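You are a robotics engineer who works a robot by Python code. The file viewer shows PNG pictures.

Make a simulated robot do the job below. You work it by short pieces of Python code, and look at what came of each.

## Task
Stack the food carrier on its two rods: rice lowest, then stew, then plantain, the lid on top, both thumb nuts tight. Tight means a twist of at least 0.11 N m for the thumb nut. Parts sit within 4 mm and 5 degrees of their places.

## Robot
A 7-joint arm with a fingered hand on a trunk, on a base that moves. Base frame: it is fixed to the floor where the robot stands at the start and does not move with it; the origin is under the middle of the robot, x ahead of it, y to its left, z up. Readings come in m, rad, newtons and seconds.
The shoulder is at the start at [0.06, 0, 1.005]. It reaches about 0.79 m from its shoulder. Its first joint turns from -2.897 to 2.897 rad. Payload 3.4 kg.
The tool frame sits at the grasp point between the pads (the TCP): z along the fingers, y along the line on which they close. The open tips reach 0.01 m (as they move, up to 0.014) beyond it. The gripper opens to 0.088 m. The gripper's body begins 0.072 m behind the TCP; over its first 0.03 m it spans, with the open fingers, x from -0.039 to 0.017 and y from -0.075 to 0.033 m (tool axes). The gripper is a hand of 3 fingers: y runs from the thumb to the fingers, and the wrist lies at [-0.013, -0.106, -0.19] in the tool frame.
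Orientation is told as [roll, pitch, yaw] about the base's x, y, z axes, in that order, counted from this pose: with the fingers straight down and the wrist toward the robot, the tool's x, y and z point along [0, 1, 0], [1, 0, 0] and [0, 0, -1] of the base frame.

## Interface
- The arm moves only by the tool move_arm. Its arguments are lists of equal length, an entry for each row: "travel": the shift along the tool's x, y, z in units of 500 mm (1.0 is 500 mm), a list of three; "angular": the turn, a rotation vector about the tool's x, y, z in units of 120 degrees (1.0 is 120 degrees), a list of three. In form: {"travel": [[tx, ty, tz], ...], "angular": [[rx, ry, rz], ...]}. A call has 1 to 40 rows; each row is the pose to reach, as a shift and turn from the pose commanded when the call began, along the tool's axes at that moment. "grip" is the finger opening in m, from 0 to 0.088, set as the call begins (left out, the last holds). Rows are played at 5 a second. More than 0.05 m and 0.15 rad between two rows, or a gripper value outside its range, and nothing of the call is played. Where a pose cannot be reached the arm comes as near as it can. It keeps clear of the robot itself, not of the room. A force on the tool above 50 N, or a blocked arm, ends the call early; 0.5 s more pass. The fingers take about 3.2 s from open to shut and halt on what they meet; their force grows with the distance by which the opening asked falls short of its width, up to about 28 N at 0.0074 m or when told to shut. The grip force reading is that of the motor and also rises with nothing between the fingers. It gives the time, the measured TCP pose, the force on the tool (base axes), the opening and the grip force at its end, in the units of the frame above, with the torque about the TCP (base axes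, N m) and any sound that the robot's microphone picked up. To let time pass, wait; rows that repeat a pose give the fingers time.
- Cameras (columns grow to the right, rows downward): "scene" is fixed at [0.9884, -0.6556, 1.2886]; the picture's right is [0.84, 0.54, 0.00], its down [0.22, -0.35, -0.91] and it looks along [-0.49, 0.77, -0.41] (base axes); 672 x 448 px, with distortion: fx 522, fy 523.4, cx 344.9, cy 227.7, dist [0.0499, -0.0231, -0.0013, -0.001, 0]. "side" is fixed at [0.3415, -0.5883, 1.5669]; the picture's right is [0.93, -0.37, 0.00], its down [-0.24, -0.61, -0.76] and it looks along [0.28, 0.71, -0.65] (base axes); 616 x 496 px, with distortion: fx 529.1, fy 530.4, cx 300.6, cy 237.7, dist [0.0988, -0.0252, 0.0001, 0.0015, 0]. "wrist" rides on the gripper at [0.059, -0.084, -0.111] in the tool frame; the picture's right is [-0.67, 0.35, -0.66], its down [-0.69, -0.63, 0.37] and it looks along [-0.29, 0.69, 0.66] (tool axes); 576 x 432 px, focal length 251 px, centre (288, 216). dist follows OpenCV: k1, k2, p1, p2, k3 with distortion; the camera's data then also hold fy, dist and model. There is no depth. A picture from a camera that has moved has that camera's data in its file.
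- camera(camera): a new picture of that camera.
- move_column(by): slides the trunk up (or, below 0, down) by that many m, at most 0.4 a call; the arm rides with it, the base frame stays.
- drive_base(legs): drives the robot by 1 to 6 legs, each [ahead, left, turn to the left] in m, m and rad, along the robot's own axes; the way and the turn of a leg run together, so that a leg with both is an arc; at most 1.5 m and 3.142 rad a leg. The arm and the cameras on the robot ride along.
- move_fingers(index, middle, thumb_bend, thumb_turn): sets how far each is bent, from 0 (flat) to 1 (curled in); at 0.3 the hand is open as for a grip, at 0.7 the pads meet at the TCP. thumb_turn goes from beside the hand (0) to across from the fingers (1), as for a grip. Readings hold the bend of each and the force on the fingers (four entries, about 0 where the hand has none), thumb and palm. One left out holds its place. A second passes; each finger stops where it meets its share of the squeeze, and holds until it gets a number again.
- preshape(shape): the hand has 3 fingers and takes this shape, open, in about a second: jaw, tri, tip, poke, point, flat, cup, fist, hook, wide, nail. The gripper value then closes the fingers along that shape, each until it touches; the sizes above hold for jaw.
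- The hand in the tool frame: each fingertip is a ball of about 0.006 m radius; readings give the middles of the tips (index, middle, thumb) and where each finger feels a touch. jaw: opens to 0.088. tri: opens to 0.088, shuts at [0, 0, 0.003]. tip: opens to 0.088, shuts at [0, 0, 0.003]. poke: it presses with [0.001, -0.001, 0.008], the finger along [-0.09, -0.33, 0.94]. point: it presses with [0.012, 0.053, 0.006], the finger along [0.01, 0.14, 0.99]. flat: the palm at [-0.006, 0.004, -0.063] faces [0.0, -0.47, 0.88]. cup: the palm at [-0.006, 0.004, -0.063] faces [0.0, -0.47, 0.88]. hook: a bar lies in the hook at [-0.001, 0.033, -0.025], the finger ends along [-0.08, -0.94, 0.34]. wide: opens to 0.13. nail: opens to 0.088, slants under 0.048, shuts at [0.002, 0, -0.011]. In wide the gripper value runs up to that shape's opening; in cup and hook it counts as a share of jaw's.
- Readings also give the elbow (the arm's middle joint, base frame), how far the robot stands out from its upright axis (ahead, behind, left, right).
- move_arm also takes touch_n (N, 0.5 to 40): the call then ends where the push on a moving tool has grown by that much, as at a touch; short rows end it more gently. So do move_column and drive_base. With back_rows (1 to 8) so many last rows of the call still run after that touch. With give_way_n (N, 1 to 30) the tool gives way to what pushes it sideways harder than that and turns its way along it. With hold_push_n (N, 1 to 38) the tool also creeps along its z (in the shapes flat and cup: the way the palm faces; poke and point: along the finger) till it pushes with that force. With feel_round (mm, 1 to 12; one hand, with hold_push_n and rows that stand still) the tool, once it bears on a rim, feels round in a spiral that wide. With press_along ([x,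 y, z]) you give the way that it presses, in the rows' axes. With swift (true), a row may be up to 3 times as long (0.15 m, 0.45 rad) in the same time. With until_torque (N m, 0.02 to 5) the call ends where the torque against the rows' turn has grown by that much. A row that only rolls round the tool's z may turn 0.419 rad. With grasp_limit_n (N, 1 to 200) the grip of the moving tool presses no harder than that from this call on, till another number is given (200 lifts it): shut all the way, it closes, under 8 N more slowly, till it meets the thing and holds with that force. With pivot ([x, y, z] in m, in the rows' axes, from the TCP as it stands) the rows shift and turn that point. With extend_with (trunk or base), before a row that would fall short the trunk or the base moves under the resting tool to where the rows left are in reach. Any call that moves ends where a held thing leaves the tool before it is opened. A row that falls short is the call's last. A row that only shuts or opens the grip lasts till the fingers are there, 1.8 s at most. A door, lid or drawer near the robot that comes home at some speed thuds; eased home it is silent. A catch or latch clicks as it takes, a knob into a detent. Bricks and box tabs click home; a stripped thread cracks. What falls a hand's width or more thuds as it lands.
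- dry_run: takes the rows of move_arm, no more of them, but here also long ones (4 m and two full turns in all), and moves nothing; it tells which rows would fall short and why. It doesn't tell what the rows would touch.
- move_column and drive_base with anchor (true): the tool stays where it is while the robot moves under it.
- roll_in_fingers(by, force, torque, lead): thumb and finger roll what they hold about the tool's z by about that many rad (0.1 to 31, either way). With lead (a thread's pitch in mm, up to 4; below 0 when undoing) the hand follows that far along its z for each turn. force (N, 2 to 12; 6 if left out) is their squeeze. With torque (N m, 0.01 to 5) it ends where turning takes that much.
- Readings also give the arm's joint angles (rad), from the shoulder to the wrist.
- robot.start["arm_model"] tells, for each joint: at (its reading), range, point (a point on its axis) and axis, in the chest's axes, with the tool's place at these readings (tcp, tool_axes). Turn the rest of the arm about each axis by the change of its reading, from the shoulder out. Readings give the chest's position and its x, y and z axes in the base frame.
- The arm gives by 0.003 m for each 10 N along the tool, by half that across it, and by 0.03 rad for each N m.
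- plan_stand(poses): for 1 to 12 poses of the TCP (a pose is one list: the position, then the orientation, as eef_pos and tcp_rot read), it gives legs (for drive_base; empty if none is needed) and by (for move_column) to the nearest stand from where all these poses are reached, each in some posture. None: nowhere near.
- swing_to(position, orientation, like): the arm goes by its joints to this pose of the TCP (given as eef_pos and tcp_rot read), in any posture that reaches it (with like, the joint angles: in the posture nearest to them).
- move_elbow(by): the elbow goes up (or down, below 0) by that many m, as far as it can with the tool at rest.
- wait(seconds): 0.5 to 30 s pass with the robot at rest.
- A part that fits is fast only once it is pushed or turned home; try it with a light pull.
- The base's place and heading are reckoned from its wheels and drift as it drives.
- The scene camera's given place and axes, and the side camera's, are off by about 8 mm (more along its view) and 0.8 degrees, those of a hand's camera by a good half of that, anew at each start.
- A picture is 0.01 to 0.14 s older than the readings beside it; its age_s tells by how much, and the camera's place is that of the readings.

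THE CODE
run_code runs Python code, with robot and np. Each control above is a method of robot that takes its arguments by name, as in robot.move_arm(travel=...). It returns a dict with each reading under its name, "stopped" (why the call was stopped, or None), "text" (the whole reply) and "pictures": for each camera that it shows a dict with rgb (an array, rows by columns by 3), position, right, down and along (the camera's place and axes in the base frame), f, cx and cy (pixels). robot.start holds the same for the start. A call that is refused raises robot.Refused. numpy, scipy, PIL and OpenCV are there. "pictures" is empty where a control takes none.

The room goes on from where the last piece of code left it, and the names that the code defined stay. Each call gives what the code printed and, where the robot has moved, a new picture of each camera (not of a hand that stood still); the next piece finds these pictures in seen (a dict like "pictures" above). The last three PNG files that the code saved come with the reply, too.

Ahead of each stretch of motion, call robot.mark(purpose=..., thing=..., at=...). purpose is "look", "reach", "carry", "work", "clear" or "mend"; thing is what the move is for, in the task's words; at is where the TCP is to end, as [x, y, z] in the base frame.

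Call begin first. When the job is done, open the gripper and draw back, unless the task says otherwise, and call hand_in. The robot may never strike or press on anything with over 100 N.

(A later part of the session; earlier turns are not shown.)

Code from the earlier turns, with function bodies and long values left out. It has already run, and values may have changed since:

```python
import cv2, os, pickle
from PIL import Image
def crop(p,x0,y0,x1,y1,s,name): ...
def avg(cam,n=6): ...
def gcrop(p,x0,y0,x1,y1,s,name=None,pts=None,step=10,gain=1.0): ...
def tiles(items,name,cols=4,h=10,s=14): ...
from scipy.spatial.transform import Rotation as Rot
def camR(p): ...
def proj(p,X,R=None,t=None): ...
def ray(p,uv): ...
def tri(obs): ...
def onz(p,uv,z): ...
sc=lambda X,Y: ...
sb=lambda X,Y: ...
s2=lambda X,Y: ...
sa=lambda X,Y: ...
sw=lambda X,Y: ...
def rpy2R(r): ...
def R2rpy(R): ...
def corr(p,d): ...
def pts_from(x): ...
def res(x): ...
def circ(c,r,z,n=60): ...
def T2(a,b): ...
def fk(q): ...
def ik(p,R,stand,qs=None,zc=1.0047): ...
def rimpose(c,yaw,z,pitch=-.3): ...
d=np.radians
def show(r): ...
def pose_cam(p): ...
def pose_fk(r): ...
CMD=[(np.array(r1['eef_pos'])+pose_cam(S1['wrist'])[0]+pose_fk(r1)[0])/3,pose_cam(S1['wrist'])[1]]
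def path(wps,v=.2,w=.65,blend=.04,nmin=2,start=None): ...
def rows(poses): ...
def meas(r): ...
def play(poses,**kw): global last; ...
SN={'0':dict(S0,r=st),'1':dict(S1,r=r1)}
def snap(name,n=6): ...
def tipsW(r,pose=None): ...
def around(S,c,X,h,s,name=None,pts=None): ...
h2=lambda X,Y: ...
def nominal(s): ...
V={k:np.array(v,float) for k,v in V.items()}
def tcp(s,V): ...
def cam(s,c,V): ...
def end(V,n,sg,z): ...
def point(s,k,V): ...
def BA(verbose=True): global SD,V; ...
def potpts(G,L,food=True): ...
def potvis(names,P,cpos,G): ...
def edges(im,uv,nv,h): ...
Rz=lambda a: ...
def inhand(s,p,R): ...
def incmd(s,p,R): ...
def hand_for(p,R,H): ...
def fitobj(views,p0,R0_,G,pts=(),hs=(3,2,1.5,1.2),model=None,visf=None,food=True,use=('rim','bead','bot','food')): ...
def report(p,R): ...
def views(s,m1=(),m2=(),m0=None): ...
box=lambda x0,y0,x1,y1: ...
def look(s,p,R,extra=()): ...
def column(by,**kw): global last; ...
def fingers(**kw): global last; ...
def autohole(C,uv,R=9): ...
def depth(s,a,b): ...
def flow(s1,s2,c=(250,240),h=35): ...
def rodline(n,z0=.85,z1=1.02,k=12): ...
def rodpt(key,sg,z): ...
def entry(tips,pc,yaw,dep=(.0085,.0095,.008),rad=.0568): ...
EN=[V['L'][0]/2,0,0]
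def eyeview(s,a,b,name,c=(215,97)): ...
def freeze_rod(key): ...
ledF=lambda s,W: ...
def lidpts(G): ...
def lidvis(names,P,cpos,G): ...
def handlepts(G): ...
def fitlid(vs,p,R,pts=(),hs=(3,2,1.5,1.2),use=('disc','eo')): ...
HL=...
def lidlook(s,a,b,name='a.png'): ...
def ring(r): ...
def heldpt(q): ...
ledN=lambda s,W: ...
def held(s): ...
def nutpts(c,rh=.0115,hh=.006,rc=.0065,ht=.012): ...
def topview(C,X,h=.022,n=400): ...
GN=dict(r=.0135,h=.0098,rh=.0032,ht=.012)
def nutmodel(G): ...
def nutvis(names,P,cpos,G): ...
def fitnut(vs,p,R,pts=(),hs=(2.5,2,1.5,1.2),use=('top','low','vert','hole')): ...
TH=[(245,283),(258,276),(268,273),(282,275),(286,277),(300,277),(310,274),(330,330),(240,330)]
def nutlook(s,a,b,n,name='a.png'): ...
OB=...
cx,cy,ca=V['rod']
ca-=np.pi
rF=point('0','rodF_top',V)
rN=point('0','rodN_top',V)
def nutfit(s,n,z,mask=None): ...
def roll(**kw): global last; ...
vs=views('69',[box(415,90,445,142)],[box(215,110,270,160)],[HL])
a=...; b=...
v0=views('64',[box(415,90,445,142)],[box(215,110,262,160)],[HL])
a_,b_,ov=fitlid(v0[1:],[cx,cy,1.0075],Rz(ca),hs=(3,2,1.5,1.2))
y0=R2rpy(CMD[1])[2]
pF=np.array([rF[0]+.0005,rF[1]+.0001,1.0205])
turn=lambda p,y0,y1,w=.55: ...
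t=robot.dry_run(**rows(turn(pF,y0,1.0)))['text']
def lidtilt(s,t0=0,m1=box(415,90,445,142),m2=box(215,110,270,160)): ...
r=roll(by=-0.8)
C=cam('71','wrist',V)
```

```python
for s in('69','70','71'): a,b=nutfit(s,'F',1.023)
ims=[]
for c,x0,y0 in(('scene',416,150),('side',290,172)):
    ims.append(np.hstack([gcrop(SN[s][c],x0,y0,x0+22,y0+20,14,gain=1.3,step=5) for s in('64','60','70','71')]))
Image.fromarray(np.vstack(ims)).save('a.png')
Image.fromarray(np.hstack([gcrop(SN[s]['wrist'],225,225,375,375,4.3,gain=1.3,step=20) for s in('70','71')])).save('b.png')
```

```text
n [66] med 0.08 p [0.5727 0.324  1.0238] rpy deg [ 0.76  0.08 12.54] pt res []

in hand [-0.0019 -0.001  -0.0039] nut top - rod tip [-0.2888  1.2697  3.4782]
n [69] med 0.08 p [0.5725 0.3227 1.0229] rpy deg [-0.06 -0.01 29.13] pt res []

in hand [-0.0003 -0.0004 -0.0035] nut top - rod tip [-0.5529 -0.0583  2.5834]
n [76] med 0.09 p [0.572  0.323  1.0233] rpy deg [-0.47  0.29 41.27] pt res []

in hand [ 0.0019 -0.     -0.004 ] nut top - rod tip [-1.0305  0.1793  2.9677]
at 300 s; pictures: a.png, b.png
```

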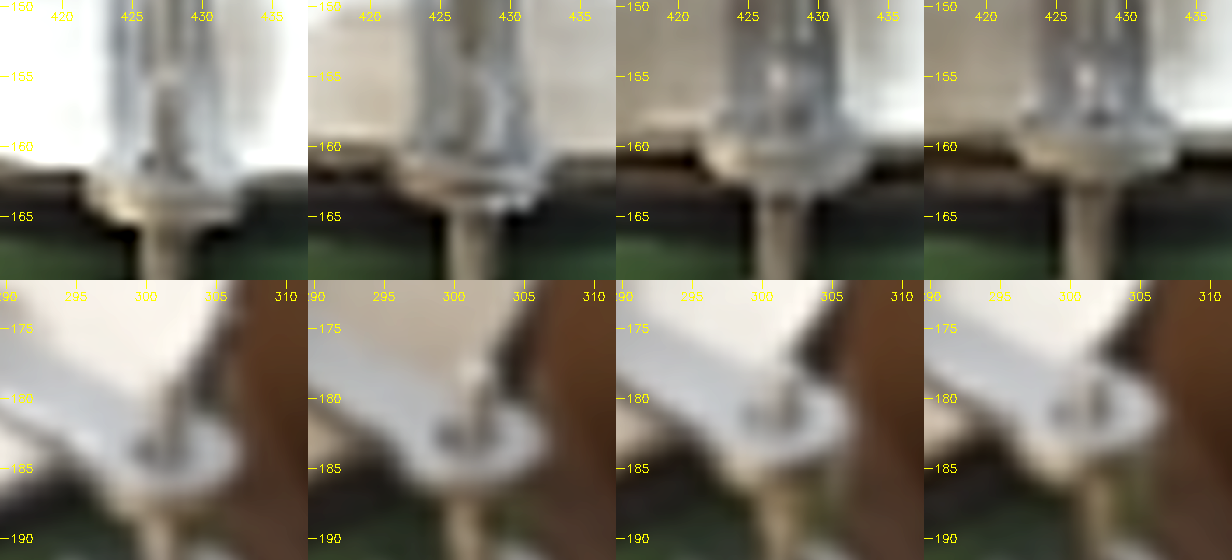

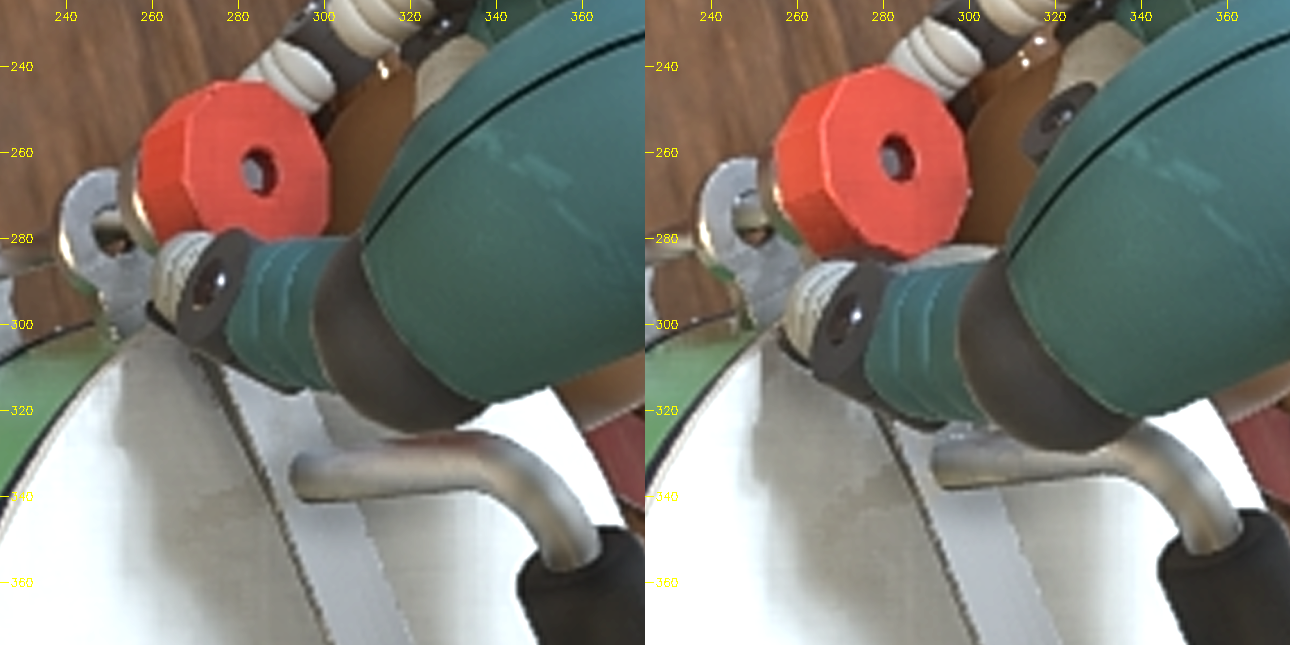

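```python
CMD[0],CMD[1]=tcp('71',V);print(CMD[0])
y0=d(41.3-36);pF=np.array([rF[0]+.0000,rF[1]+.0003,1.0212])
robot.mark(purpose='mend',thing='thumb nut',at=pF.tolist())
r=play(path([(pF,rpy2R([0,0,y0]))],w=.6),grip=.032)
r=play([(pF,rpy2R([0,0,y0]))],grip=.016);print(r['fingertips'])
if r['stopped'] is None and np.linalg.norm(r['mean force'])<4:
    r=play(turn(pF,y0,1.05));print(r['fingertips'])
    r=play([(CMD[0],CMD[1])],grip=.033)
S=snap('72',6);lidtilt('72',0);a,b=nutfit('72','F',1.023)
ims=[]
for c,x0,y0_ in(('scene',416,150),('side',290,172)):
    ims.append(np.hstack([gcrop(SN[s][c],x0,y0_,x0+22,y0_+20,14,gain=1.3,step=5) for s in('64','70','71','72')]))
Image.fromarray(np.vstack(ims)).save('a.png')
```

```text
[0.5736 0.322  1.0193]
stopped None; clock 302.9; eef_pos [0.5737, 0.3239, 1.0223]; tcp_rot [0.001, 0.001, 0.088]; ft_force [-0.9, -0.5, 0.0]; wrist_torque [0.0, 0.0, 0.01]; gripper_width 0.0308; gripper_force 0.0; bend [0.55, 0.93, 0.55, 1.0]; finger forces [0.0, 0.1, 0.0, 0.0, 0.0, 0.1]; joint angles [-1.66, 1.127, -1.792, 1.712, 1.035, 1.065, 0.105]; chest position [0.1765, -0.029, 1.0358]; {"joints allow a turn about the tool's z of": [1.396, -2.618], 'stops so far': '1, the hardest at 55 N'}
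cmd [0.573  0.3231 1.0212] [0.     0.     0.0925] fk [0.5729 0.3231 1.0223] 
stopped None; clock 304.3; eef_pos [0.5728, 0.3243, 1.0219]; tcp_rot [0.001, -0.001, 0.091]; ft_force [0.6, 3.2, -0.2]; wrist_torque [0.05, -0.01, 0.04]; gripper_width 0.0184; gripper_force 16.8; bend [0.61, 0.97, 0.6, 1.0]; finger forces [21.9, 0.1, 0.0, 0.1, 19.6, 0.1]; joint angles [-1.662, 1.129, -1.791, 1.712, 1.037, 1.063, 0.103]; chest position [0.1773, -0.0273, 1.0355]; {'mean force': [0.55, 1.23, 0.19], 'touch': [[-0.001, 0.0127, 0.0028], None, [0.0004, -0.0132, 0.0018]], "joints allow a turn about the tool's z of": [1.396, -2.618], 'stops so far': '1, the hardest at 55 N'}
cmd [0.573  0.3231 1.0212] [0.     0.     0.0925] fk [0.5731 0.3261 1.0212] 
[[0.0004, 0.0166, 0.0027], [-0.0073, -0.0033, -0.045], [0.0007, -0.0158, 0.0017]]
stopped None; clock 307.3; eef_pos [0.5715, 0.3255, 1.0218]; tcp_rot [-0.001, 0.002, 1.054]; ft_force [-2.4, 0.8, 0.0]; wrist_torque [0.0, 0.02, -0.01]; gripper_width 0.019; gripper_force 13.1; bend [0.61, 1.0, 0.59, 1.0]; finger forces [12.7, 0.0, 0.0, 0.0, 11.7, 0.0]; joint angles [-1.499, 0.625, -1.496, 1.761, 1.21, 1.0, -1.086]; chest position [0.177, -0.0277, 1.0356]; {'touch': [[-0.0007, 0.0118, 0.003], None, [-0.0008, -0.0143, 0.0017]], "joints allow a turn about the tool's z of": [2.269, -1.571], 'stops so far': '1, the hardest at 55 N'}
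cmd [0.573  0.3231 1.0212] [0.   0.   1.05] fk [0.5722 0.3261 1.0215] 
[[0.0, 0.0153, 0.0036], [-0.0068, -0.0011, -0.0498], [-0.0002, -0.0176, 0.0018]]
stopped None; clock 308.6; eef_pos [0.5736, 0.3237, 1.0214]; tcp_rot [-0.001, 0.004, 1.049]; ft_force [-0.1, 0.2, -0.6]; wrist_torque [-0.03, 0.02, 0.01]; gripper_width 0.0338; gripper_force 0.1; bend [0.54, 0.94, 0.54, 1.0]; finger forces [0.0, 0.1, 0.0, 0.0, 0.0, 0.0]; joint angles [-1.499, 0.627, -1.497, 1.761, 1.208, 1.0, -1.084]; chest position [0.1768, -0.0278, 1.0368]; {'mean force': [-0.79, 0.57, -0.22], "joints allow a turn about the tool's z of": [2.269, -1.571], 'stops so far': '1, the hardest at 55 N'}
cmd [0.573  0.3231 1.0212] [0.   0.   1.05] fk [0.5723 0.3253 1.0223] 
n [110, 96] med 0.18 p [0.608  0.2478 1.0092] rpy deg [  0.88  -0.36 -64.97] pt res []
N eyelet - rod tip mm [  0.1    0.49 -10.61]
F eyelet - rod tip mm [ -0.18   0.36 -11.65]
n [65] med 0.08 p [0.5725 0.3232 1.0244] rpy deg [-0.24  0.17 22.96] pt res []

in hand [-0.0003 -0.0011 -0.0025] nut top - rod tip [-0.5233  0.3822  4.1203]
at 309 s; pictures: scene, wrist, side, b.png, a.png
```

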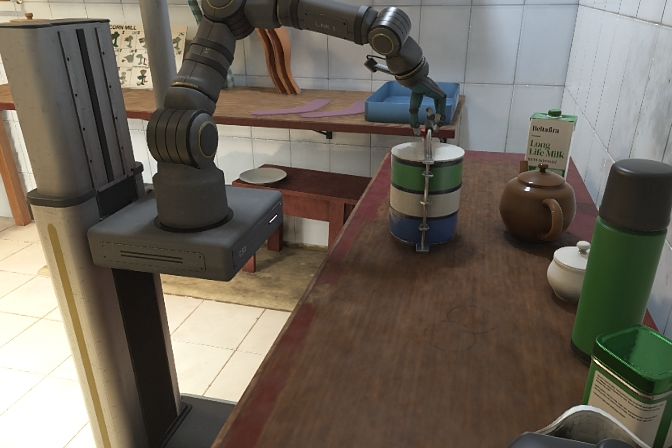

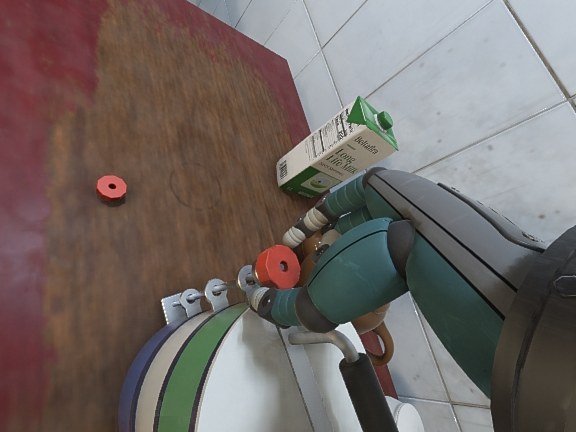

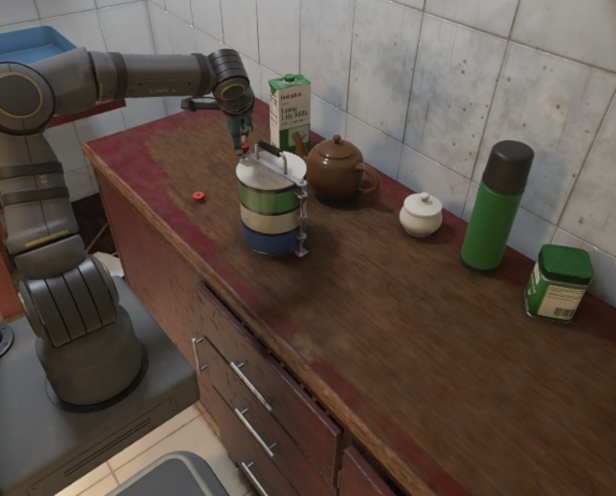

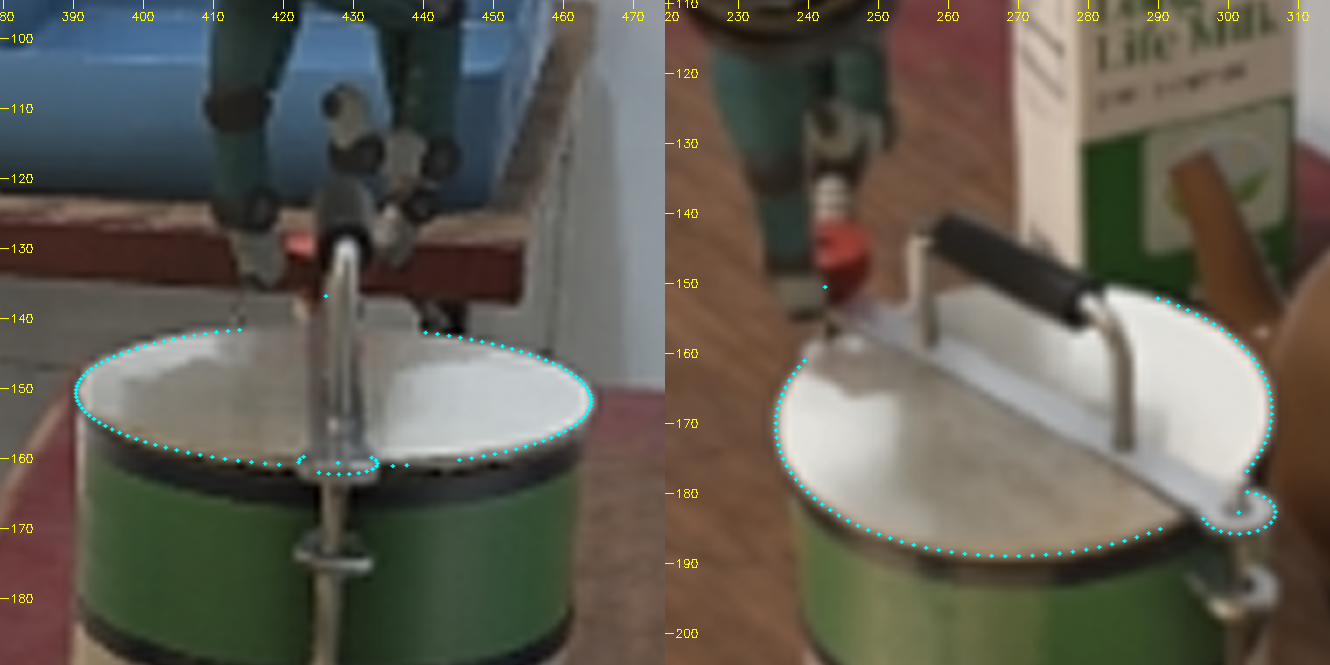

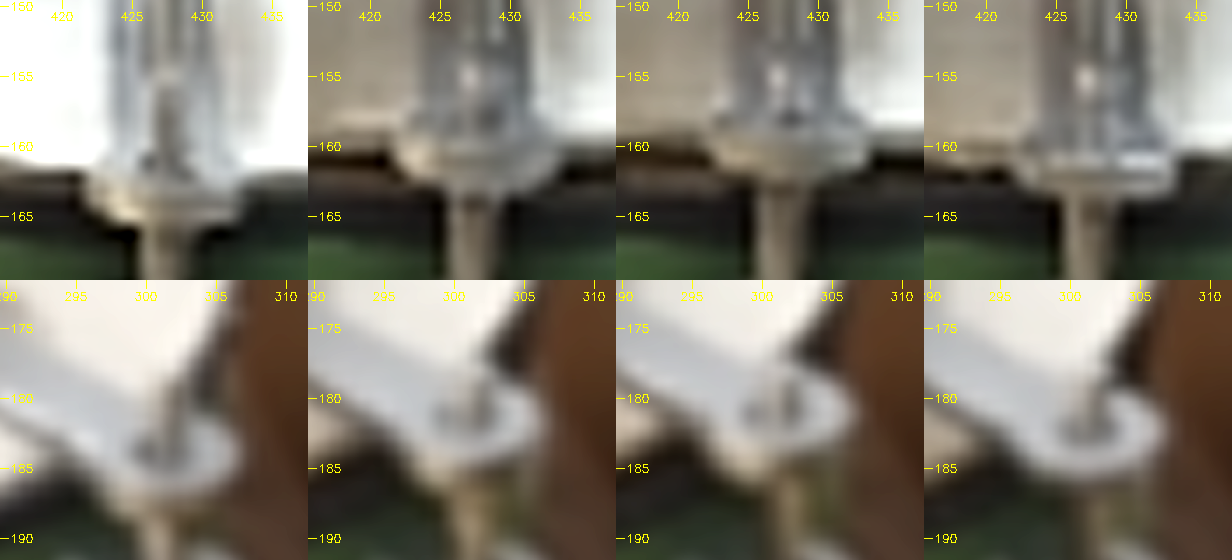

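```python
CMD[0],CMD[1]=tcp('72',V)
pn=point('0','nutA',V);RN=rpy2R([0,0,d(51)]);RS=rpy2R([0,0,.9])
wps=[(CMD[0]+[-.003,.004,.03],rpy2R([0,0,1.03])),((.515,.405,1.03),RN),(pn+[0,0,.09],RN),(pn+[0,0,.025],RN)]
pp=path(wps,v=.15,w=.5,blend=.018)
t=robot.dry_run(**rows(pp+[(pn,RN),(pn+[0,0,.2],RN),(rN+[0,0,.07],RS),(rN,RS),(rN,rpy2R([0,0,.2])),(rN,rpy2R([0,0,-.5]))]))['text'];print(len(pp),t)
if t.startswith('every row'):
    robot.mark(purpose='reach',thing='thumb nut',at=pn.tolist())
    r=play(pp,grip=.038);print(r['fingertips']);S=snap('73',5)
    vs=views('73',[],[],[[(240,292),(262,284),(300,284),(330,330),(240,330)]]);a,b,ov=fitnut(vs[:1],pn,Rz(d(51)),hs=(4,3,2,1.5,1.2))
    gcrop(vs[0][0],210,220,320,330,8,'a.png',pts=ov[0],step=10,gain=1.2)
```

```text
13 every row is in reach
fingertips at the last pose, as now bent (base frame): [[0.663, 0.16, 1.016], [0.637, 0.167, 1.06], [0.622, 0.183, 1.017]]
stopped None; clock 311.7; eef_pos [0.4871, 0.4348, 0.8722]; tcp_rot [0.001, -0.003, 0.89]; ft_force [0.6, -0.4, 0.4]; wrist_torque [0.01, 0.02, 0.01]; gripper_width 0.0371; gripper_force 0.1; bend [0.52, 0.93, 0.53, 1.0]; finger forces [0.0, 0.0, 0.0, 0.0, 0.0, 0.0]; joint angles [-1.681, 0.977, -1.234, 1.826, 1.541, 0.632, -0.838]; chest position [0.1776, -0.0282, 1.0359]; {"joints allow a turn about the tool's z of": [1.92, -2.094], 'stops so far': '1, the hardest at 55 N'}
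cmd [0.4868 0.4341 0.8715] [0.     0.     0.8901] fk [0.4872 0.4351 0.8725] 
[[0.0001, 0.0256, 0.0042], [-0.0066, -0.003, -0.0404], [-0.0003, -0.026, 0.0025]]
n [83] med 0.1 p [0.4857 0.4351 0.8473] rpy deg [ 0.32 -0.   46.58] pt res []
at 312 s; pictures: scene, wrist, side, a.png
```

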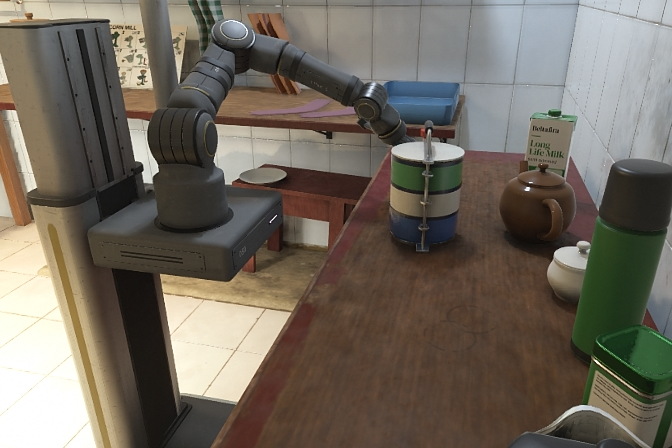

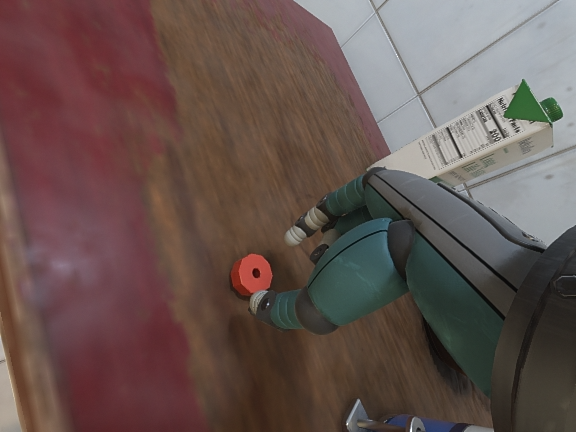

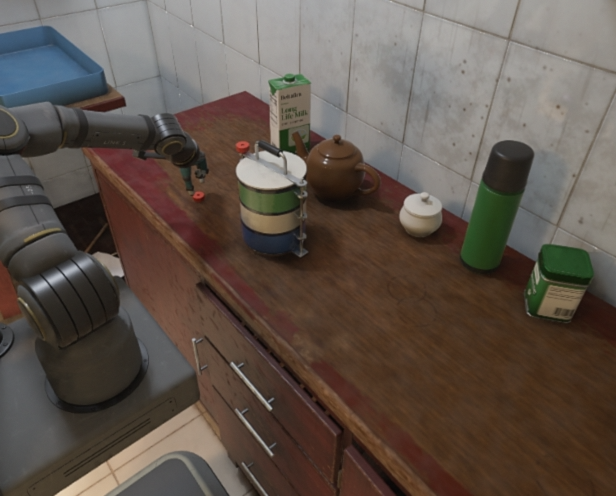

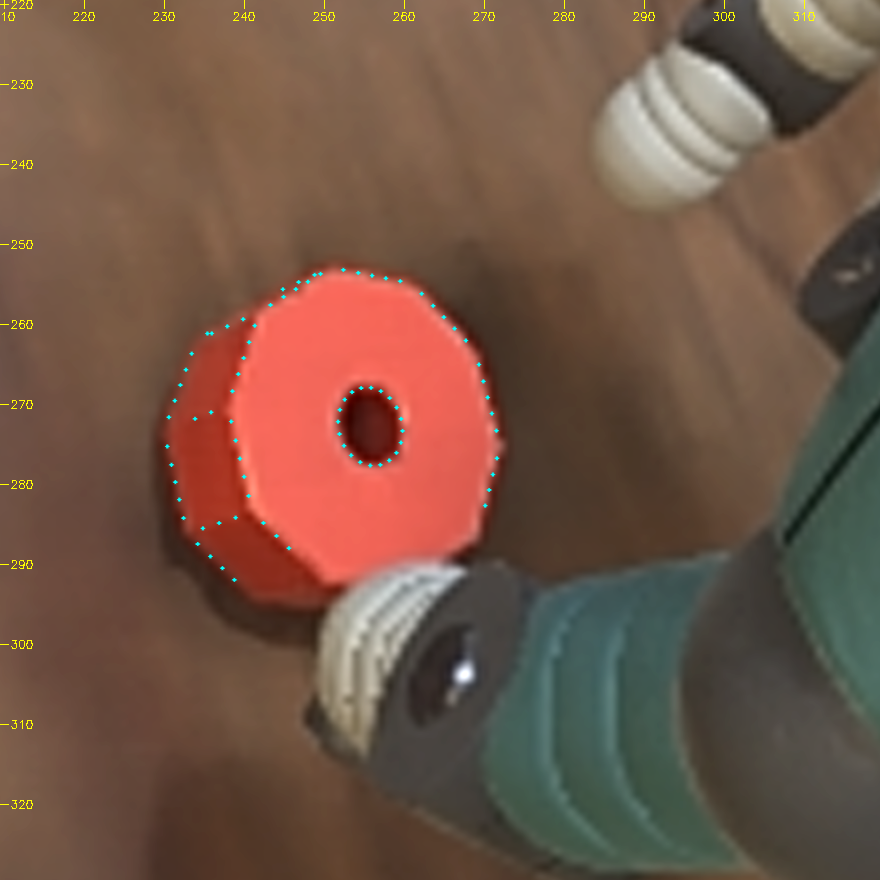

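```python
CMD[0],CMD[1]=tcp('73',V)
RN=rpy2R([0,0,d(46.6)]);pg=np.array([a[0]+.0003,a[1],.8450])
robot.mark(purpose='reach',thing='thumb nut',at=pg.tolist())
r=play(path([(pg,RN)],v=.035),grip=.034)
r=play([(pg,RN)],grip=.018);print(r['fingertips']);S=snap('74',5)
vs=views('74',[],[],[TH]);a,b,ov=fitnut(vs[:1],a,b,hs=(4,3,2,1.5,1.2));gcrop(vs[0][0],235,220,325,310,8,'b.png',pts=ov[0],step=10,gain=1.2)
HI=inhand('74',a,b);print(HI[0]);CMD[0]=tcp('74',V)[0]
if r['finger forces'][0]>6 and np.linalg.norm(HI[0]-[0,0,-.003])<.003 and b[2,2]>np.cos(d(5)):
    RS=rpy2R([0,0,.85]);tgt=rN+[0,0,GN['ht']+.005]-RS@HI[0]
    robot.mark(purpose='carry',thing='thumb nut',at=(tgt-[0,0,.013]).tolist())
    wps=[(CMD[0]+[0,0,.05],RN),((.515,.375,1.09),RN),((.635,.18,1.093),RS),(tgt+[.001,-.002,.02],RS),(tgt,RS)]
    r=play(path(wps,v=.13,w=.45,blend=.014));print(r['fingertips']);S=snap('75',6)
    vs=views('75',[],[],[TH]);a,b=held('75');a,b,ov=fitnut(vs[:1],a,b);print(inhand('75',a,b)[0],'nut bottom - rod tip',(a-b[:,2]*GN['ht']-rN)*1000)
    nutlook('75',a,b,'N')
```

```text
stopped None; clock 313.5; eef_pos [0.4869, 0.4358, 0.8444]; tcp_rot [0.0, -0.002, 0.812]; ft_force [0.3, 1.2, 0.4]; wrist_torque [0.0, 0.01, -0.02]; gripper_width 0.0345; gripper_force 0.0; bend [0.54, 0.93, 0.53, 1.0]; finger forces [0.0, 0.0, 0.1, 0.0, 0.0, 0.0]; joint angles [-1.674, 1.031, -1.183, 1.826, 1.576, 0.562, -0.768]; chest position [0.1776, -0.0282, 1.0359]; {"joints allow a turn about the tool's z of": [1.92, -2.269], 'stops so far': '1, the hardest at 55 N'}
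cmd [0.486  0.4351 0.845 ] [0.     0.     0.8133] fk [0.4875 0.435  0.8454] 
stopped None; clock 314.9; eef_pos [0.4867, 0.4359, 0.8443]; tcp_rot [0.003, -0.002, 0.813]; ft_force [-0.6, -0.4, 0.2]; wrist_torque [0.02, -0.02, -0.02]; gripper_width 0.02; gripper_force 13.5; bend [0.62, 0.96, 0.59, 1.0]; finger forces [17.8, 0.0, 0.0, 0.1, 17.8, 0.1]; joint angles [-1.674, 1.031, -1.183, 1.826, 1.576, 0.564, -0.768]; chest position [0.1776, -0.0282, 1.0359]; {'mean force': [0.03, -0.01, 0.19], 'touch': [[0.0006, 0.013, 0.0032], None, [-0.0003, -0.0126, 0.0019]], "joints allow a turn about the tool's z of": [1.92, -2.269], 'stops so far': '1, the hardest at 55 N'}
cmd [0.486  0.4351 0.845 ] [0.     0.     0.8133] fk [0.4871 0.435  0.8453] 
[[-0.0001, 0.0144, 0.0032], [-0.0064, -0.0023, -0.0437], [-0.0001, -0.0167, 0.0018]]
n [67] med 0.1 p [0.485  0.4344 0.8469] rpy deg [-0.73  0.21 43.39] pt res []
[ 0.0003 -0.0012 -0.002 ]
stopped None; clock 320.3; eef_pos [0.645, 0.1716, 1.0359]; tcp_rot [0.002, -0.004, 0.844]; ft_force [-0.1, -0.1, 0.3]; wrist_torque [0.0, -0.03, 0.01]; gripper_width 0.02; gripper_force 8.5; bend [0.61, 1.0, 0.6, 1.0]; finger forces [7.6, 0.0, 0.0, 0.1, 7.6, 0.0]; joint angles [-1.199, 0.407, -1.489, 1.812, 1.038, 0.988, -1.185]; chest position [0.178, -0.0287, 1.0363]; {'touch': [[-0.0004, 0.0118, 0.0028], None, [0.0006, -0.013, 0.0022]], "joints allow a turn about the tool's z of": [2.618, -1.571], 'stops so far': '1, the hardest at 55 N'}
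cmd [0.6441 0.1727 1.0383] [0.   0.   0.85] fk [0.6451 0.1715 1.0375] 
[[0.0005, 0.0151, 0.0027], [-0.0076, -0.0024, -0.0492], [-0.0001, -0.0167, 0.0018]]
n [67] med 0.12 p [0.6434 0.1705 1.0396] rpy deg [-0.84  1.23 46.12] pt res []
[ 0.0004 -0.0012 -0.0021] nut bottom - rod tip [ 0.2509 -1.8692  4.3019]
at 320 s; pictures: scene, wrist, side, b.png, a.png
```

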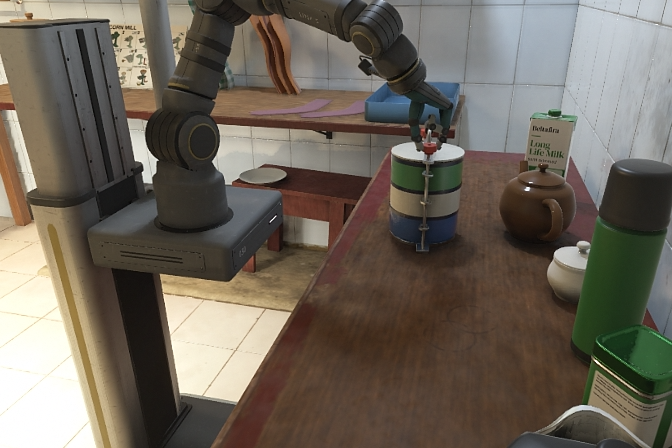

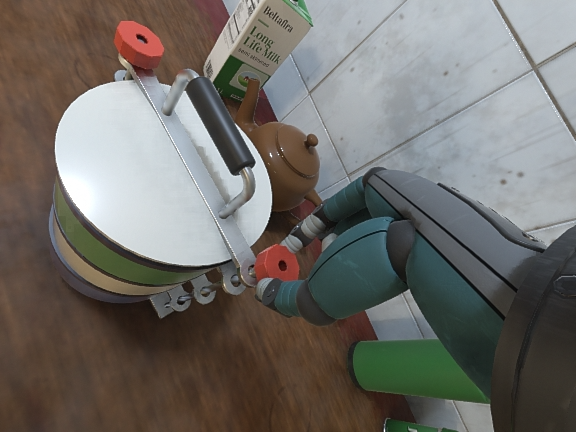

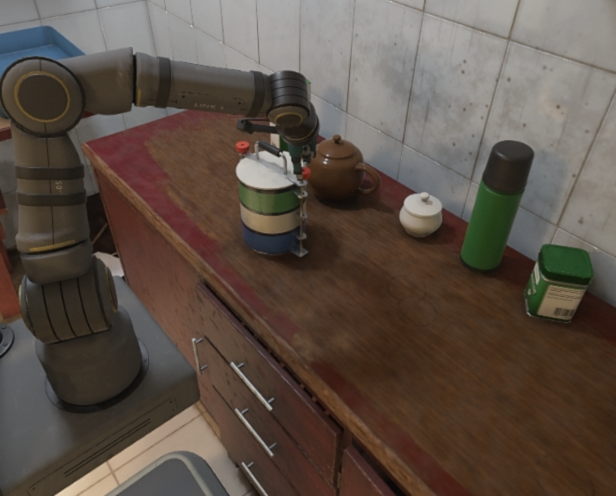

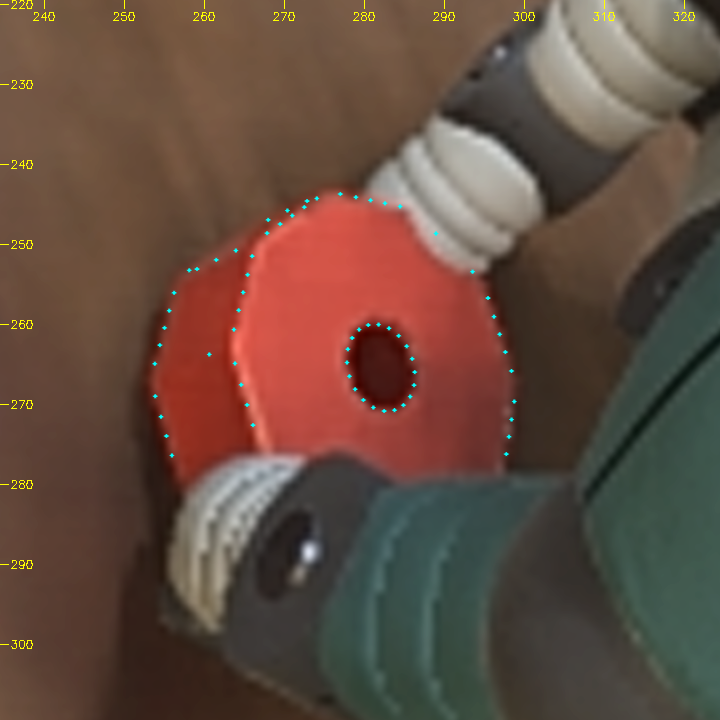

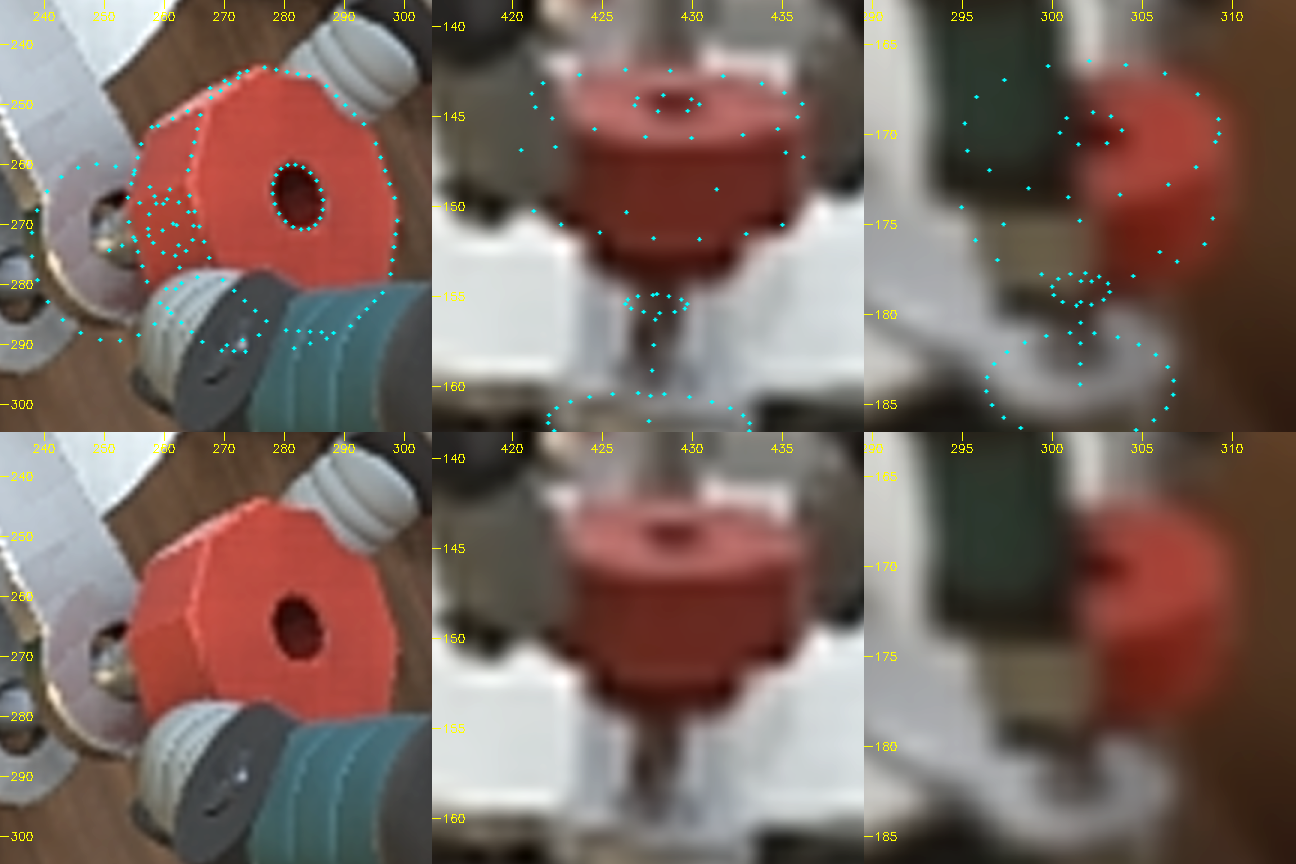

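```python
its=[]
nF=lambda s,W:end(W,'rod',1,1.0237)
for s,c,k in(('75','wrist','rodN_bot'),('75','wrist',nF),('64','scene','rodN_bot'),('75','scene','rodN_bot'),('64','side','rodN_bot'),('75','side','rodN_bot'),('75','side',nF),('74','side','rodN_top')):
    C=cam(s,c,V);uv=proj(C,point(s,k,V));print(s,c,uv.round(2));its.append((C,*uv))
tiles(its,'a.png',cols=4,h=10,s=16)
def shift(s1,s2,c,x,y,h):
    g=lambda s:cv2.cvtColor(SN[s][c]['f32'],cv2.COLOR_RGB2GRAY)[y-h:y+h,x-h:x+h].copy()
    return np.round(cv2.phaseCorrelate(g(s1),g(s2),cv2.createHanningWindow((2*h,2*h),cv2.CV_32F))[0],2)
print(shift('64','74','scene',422,240,16),shift('64','74','side',300,245,16))
gcrop(S['wrist'],40,10,310,330,3.5,'b.png',step=20)
```

```text
75 wrist [166.18 305.69]
75 wrist [141.11  37.02]
64 scene [422.26 247.74]
75 scene [422.26 247.74]
64 side [300.94 251.31]
75 side [300.94 251.31]
75 side [242.02 144.02]
74 side [301.56 178.12]
[-0.2   0.39] [-0.12 -0.38]
at 320 s; pictures: a.png, b.png
```

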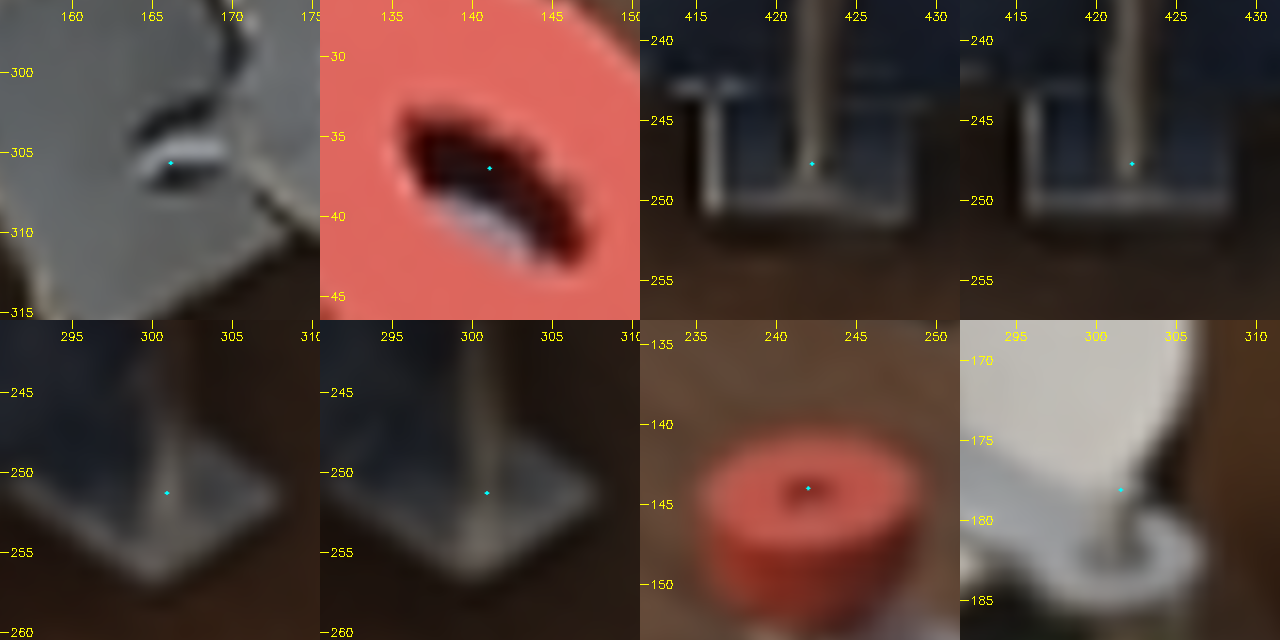

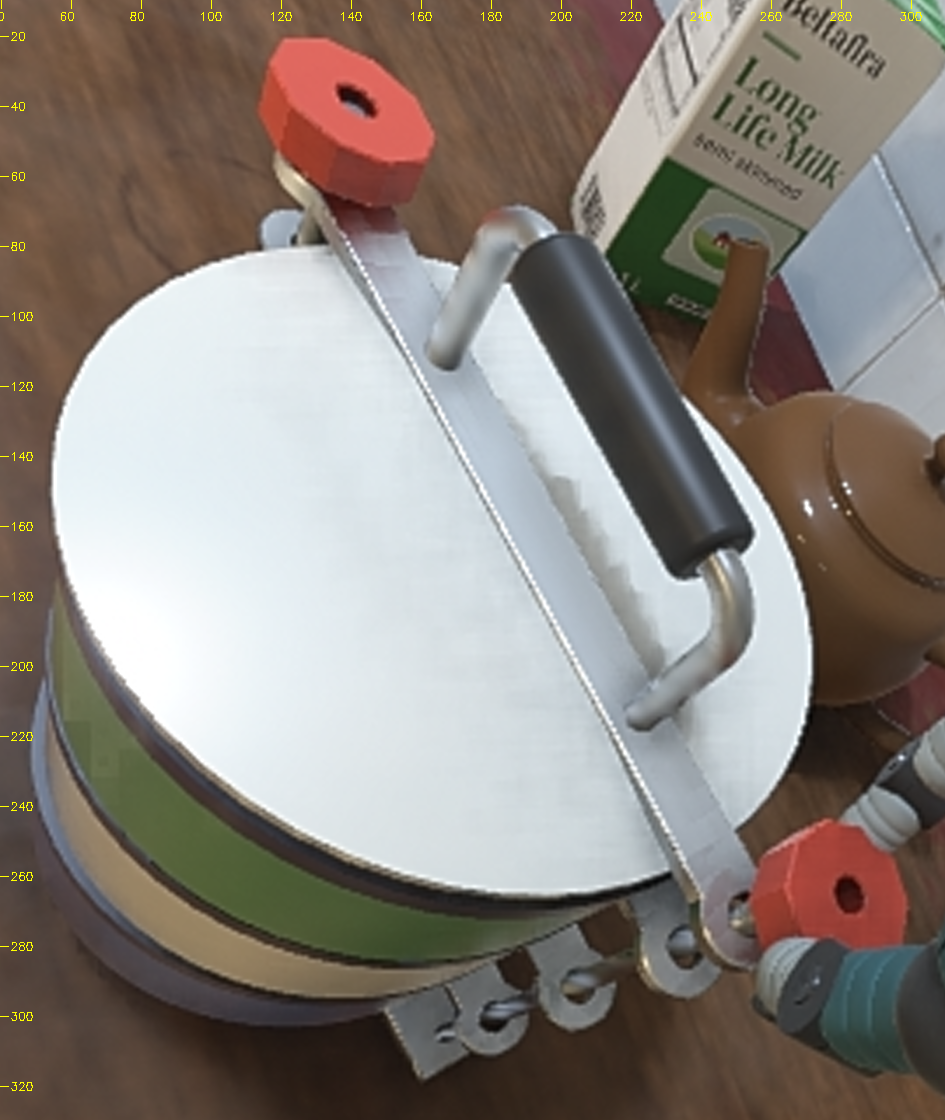

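```python
HI=inhand('75',a,b);nk=heldpt(HI[0].copy())
OB+=[('75','wrist','rodN_bot',(165.8,305.0),.5),('75','wrist',nF,(141.3,38.3),.8),('75','scene',nk,(429.1,144.3),.2),('75','side',nk,(302.5,170.0),.25)]
BA(False);print(V['rod'],V['T75']);cx,cy,ca=V['rod'];ca-=np.pi;rF=point('0','rodF_top',V);rN=point('0','rodN_top',V)
a,b=held('75');off=a-b[:,2]*GN['ht']*.7-(rN+[-.0003,.0002,0]);print('off',off*1000)
p_=CMD[0]-[off[0],off[1],0]
robot.mark(purpose='carry',thing='thumb nut',at=(p_-[0,0,.012]).tolist())
r=play([((CMD[0]+p_)/2,CMD[1]),(p_-[0,0,.0005],CMD[1])]+[(p_-[0,0,z],CMD[1]) for z in(.0015,.0028,.004,.005,.006,.007,.007,.007)]);print(r['fingertips']);S=snap('76',5)
vs=views('76',[],[],[TH]);a,b=held('76');a,b,ov=fitnut(vs[:1],a,b);dv=(a-b[:,2]*GN['ht']-rN)*1000;print(inhand('76',a,b)[0],'nut bottom - rod tip',dv)
nutlook('76',a,b,'N')
```

```text
chi2 108.38517998838769 470
[0.6079 0.2475 2.0054] [ 0.0004 -0.      0.0001 -0.0001  0.0003  0.0004]
off [ 1.0477 -2.0567  8.7469]
stopped None; clock 322.8; eef_pos [0.6428, 0.1731, 1.0307]; tcp_rot [0.001, -0.003, 0.848]; ft_force [-0.1, 1.0, -0.1]; wrist_torque [0.0, 0.0, 0.01]; gripper_width 0.0202; gripper_force 10.8; bend [0.61, 1.0, 0.6, 1.0]; finger forces [6.2, 0.1, 0.1, 0.0, 6.2, 0.0]; joint angles [-1.206, 0.422, -1.494, 1.831, 1.066, 0.983, -1.208]; chest position [0.1781, -0.0287, 1.0358]; {'mean force': [0.46, -0.15, -0.28], 'touch': [[0.0002, 0.0114, 0.0032], None, [-0.0004, -0.0128, 0.0027]], "joints allow a turn about the tool's z of": [2.618, -1.571], 'stops so far': '1, the hardest at 55 N'}
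cmd [0.6431 0.1747 1.0313] [0.   0.   0.85] fk [0.6436 0.1732 1.0308] 
[[0.0005, 0.0151, 0.0027], [-0.0076, -0.0024, -0.0492], [-0.0001, -0.0167, 0.0018]]
n [70] med 0.12 p [0.6418 0.1723 1.0322] rpy deg [-1.55  1.51 47.69] pt res []
[ 0.0002 -0.0008 -0.0015] nut bottom - rod tip [-1.1019 -0.342  -3.2086]
at 323 s; pictures: scene, wrist, side, a.png
```

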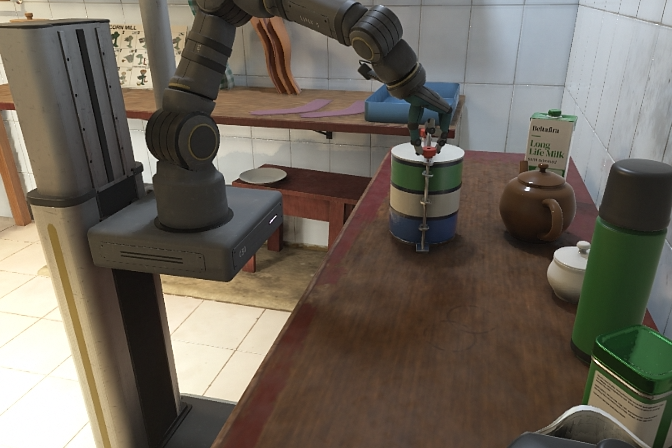

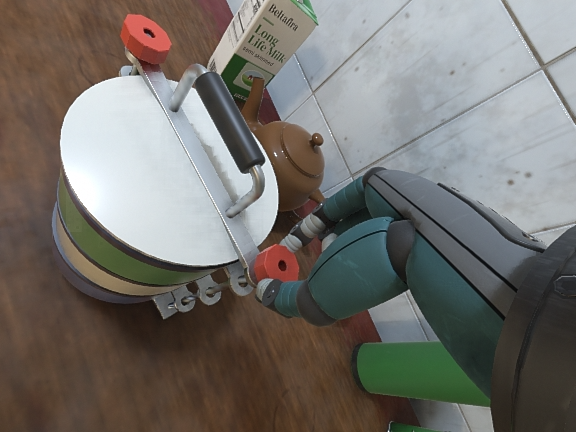

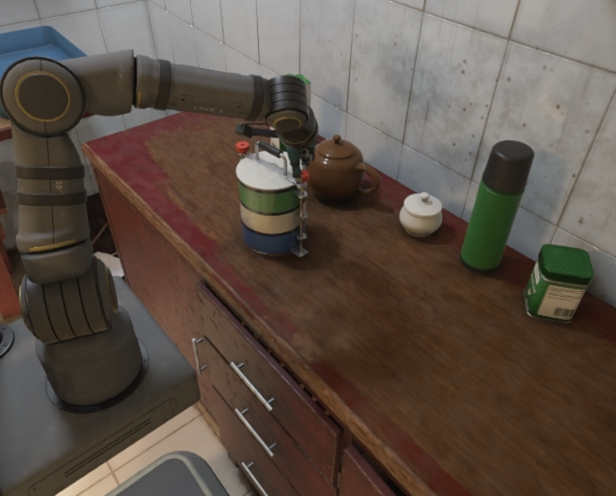

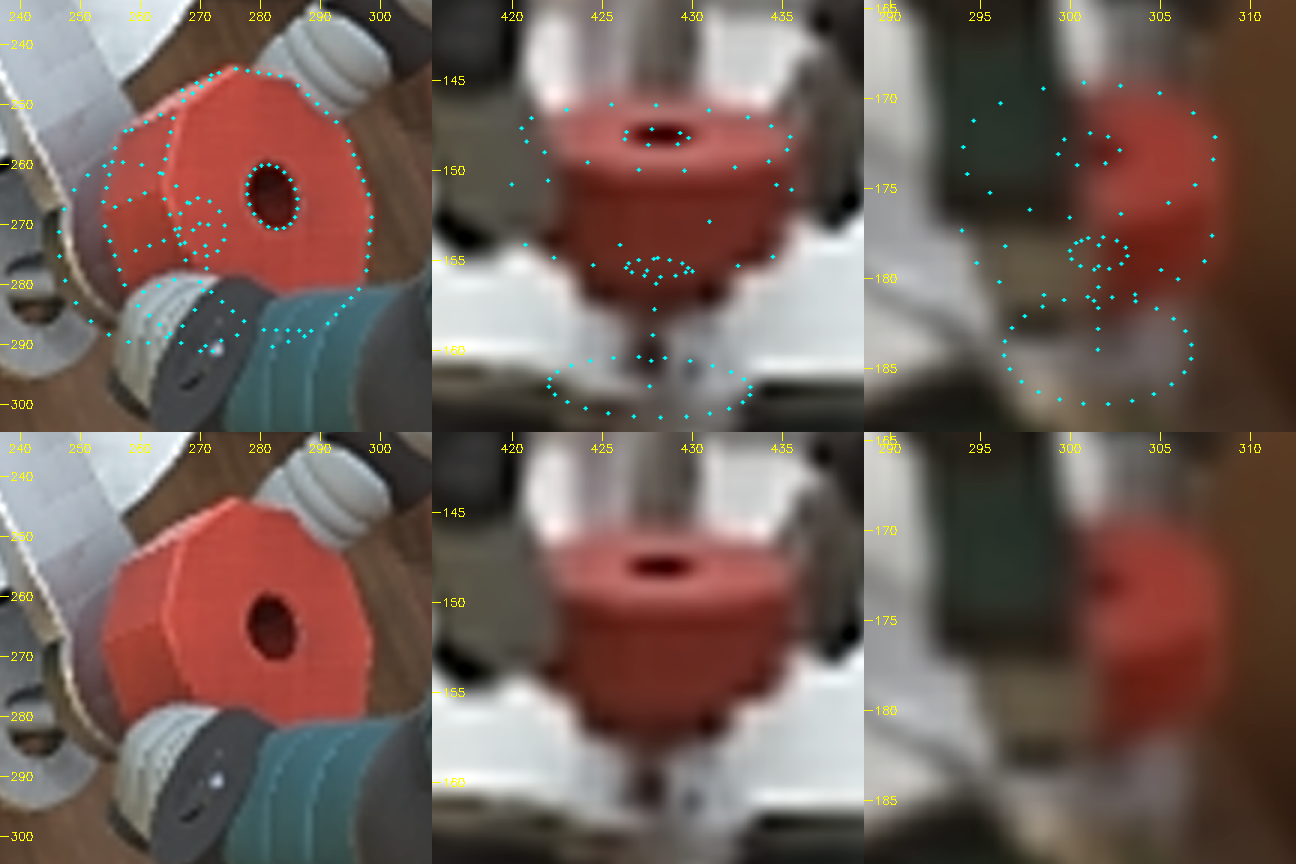

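```python
robot.mark(purpose='work',thing='thumb nut',at=(rN+[0,0,0]).tolist())
p_=CMD[0]+[.0001,-.0001,0]
r=play([(p_,CMD[1])]*10,hold_push_n=2.0);print(r['fingertips']);S=snap('77',4)
vs=views('77',[],[],[TH]);a,b=held('77');a,b,ov=fitnut(vs[:1],a,b);dv=(a-b[:,2]*GN['ht']-rN)*1000;print(inhand('77',a,b)[0],'nut bottom - rod tip',dv)
if dv[2]<-6.5 and r['stopped'] is None:
    r=roll(by=18.8,lead=1.25);S=snap('78',6)
    a,b=nutfit('78','N',1.024);nutlook('78',a,b,'N');lidtilt('78',0,box(408,90,447,167),box(280,110,320,188))
else: nutlook('77',a,b,'N')
```

```text
stopped None; clock 325.2; eef_pos [0.6436, 0.1724, 1.0257]; tcp_rot [0.001, -0.004, 0.848]; ft_force [0.2, 1.9, 2.3]; wrist_torque [0.0, 0.02, 0.01]; gripper_width 0.0208; gripper_force 9.0; bend [0.61, 1.0, 0.6, 1.0]; finger forces [9.4, 0.0, 0.0, 0.0, 8.8, 0.0]; joint angles [-1.197, 0.424, -1.478, 1.841, 1.075, 0.969, -1.22]; chest position [0.1779, -0.0286, 1.0359]; {'mean force': [-0.2, 0.2, 0.5], 'touch': [[0.0003, 0.0122, 0.0027], None, [-0.0001, -0.0127, 0.0018]], "joints allow a turn about the tool's z of": [2.618, -1.571], 'stops so far': '1, the hardest at 55 N'}
cmd [0.6432 0.1746 1.0313] [0.   0.   0.85] fk [0.6438 0.174  1.0256] 
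[[0.0005, 0.0151, 0.0027], [-0.0076, -0.0024, -0.0492], [-0.0001, -0.0167, 0.0018]]
n [67] med 0.13 p [0.6423 0.1722 1.0277] rpy deg [-1.13  0.94 47.45] pt res []
[-0.0001 -0.0006 -0.002 ] nut bottom - rod tip [-0.5834 -0.181  -7.7694]
clock: 382.6
eef_pos: [0.6427, 0.173, 1.0206]
tcp_rot: [0.001, -0.003, 0.848]
ft_force: [0.4, -0.4, -0.7]
wrist_torque: [0.04, 0.0, -0.03]
gripper_width: 0.0283
gripper_force: 0.0
shape: tip
bend: [0.57, 0.96, 0.58, 1.0]
finger forces: [0.0, 0.1, 0.0, 0.0, 0.1, 0.0]
fingertips: [[0.0048, 0.0197, 0.0029], [-0.007, -0.0017, -0.0424], [-0.0051, -0.0205, 0.0018]]
stops so far: 1, the hardest at 55 N
fingers rolled: 18.815
strokes: 29
stopped None
n [70] med 0.09 p [0.6425 0.1728 1.0235] rpy deg [-0.75 -0.64  6.85] pt res []

in hand [ 0.0002 -0.0003 -0.0025] nut top - rod tip [-0.3966  0.7936  3.0872]
n [77, 62] med 0.17 p [0.6072 0.2481 1.0082] rpy deg [  0.36   0.41 -65.75] pt res []
N eyelet - rod tip mm [ -1.61   0.23 -12.8 ]
F eyelet - rod tip mm [  0.12   1.02 -11.6 ]
at 383 s; pictures: scene, wrist, side, a.png, b.png
```

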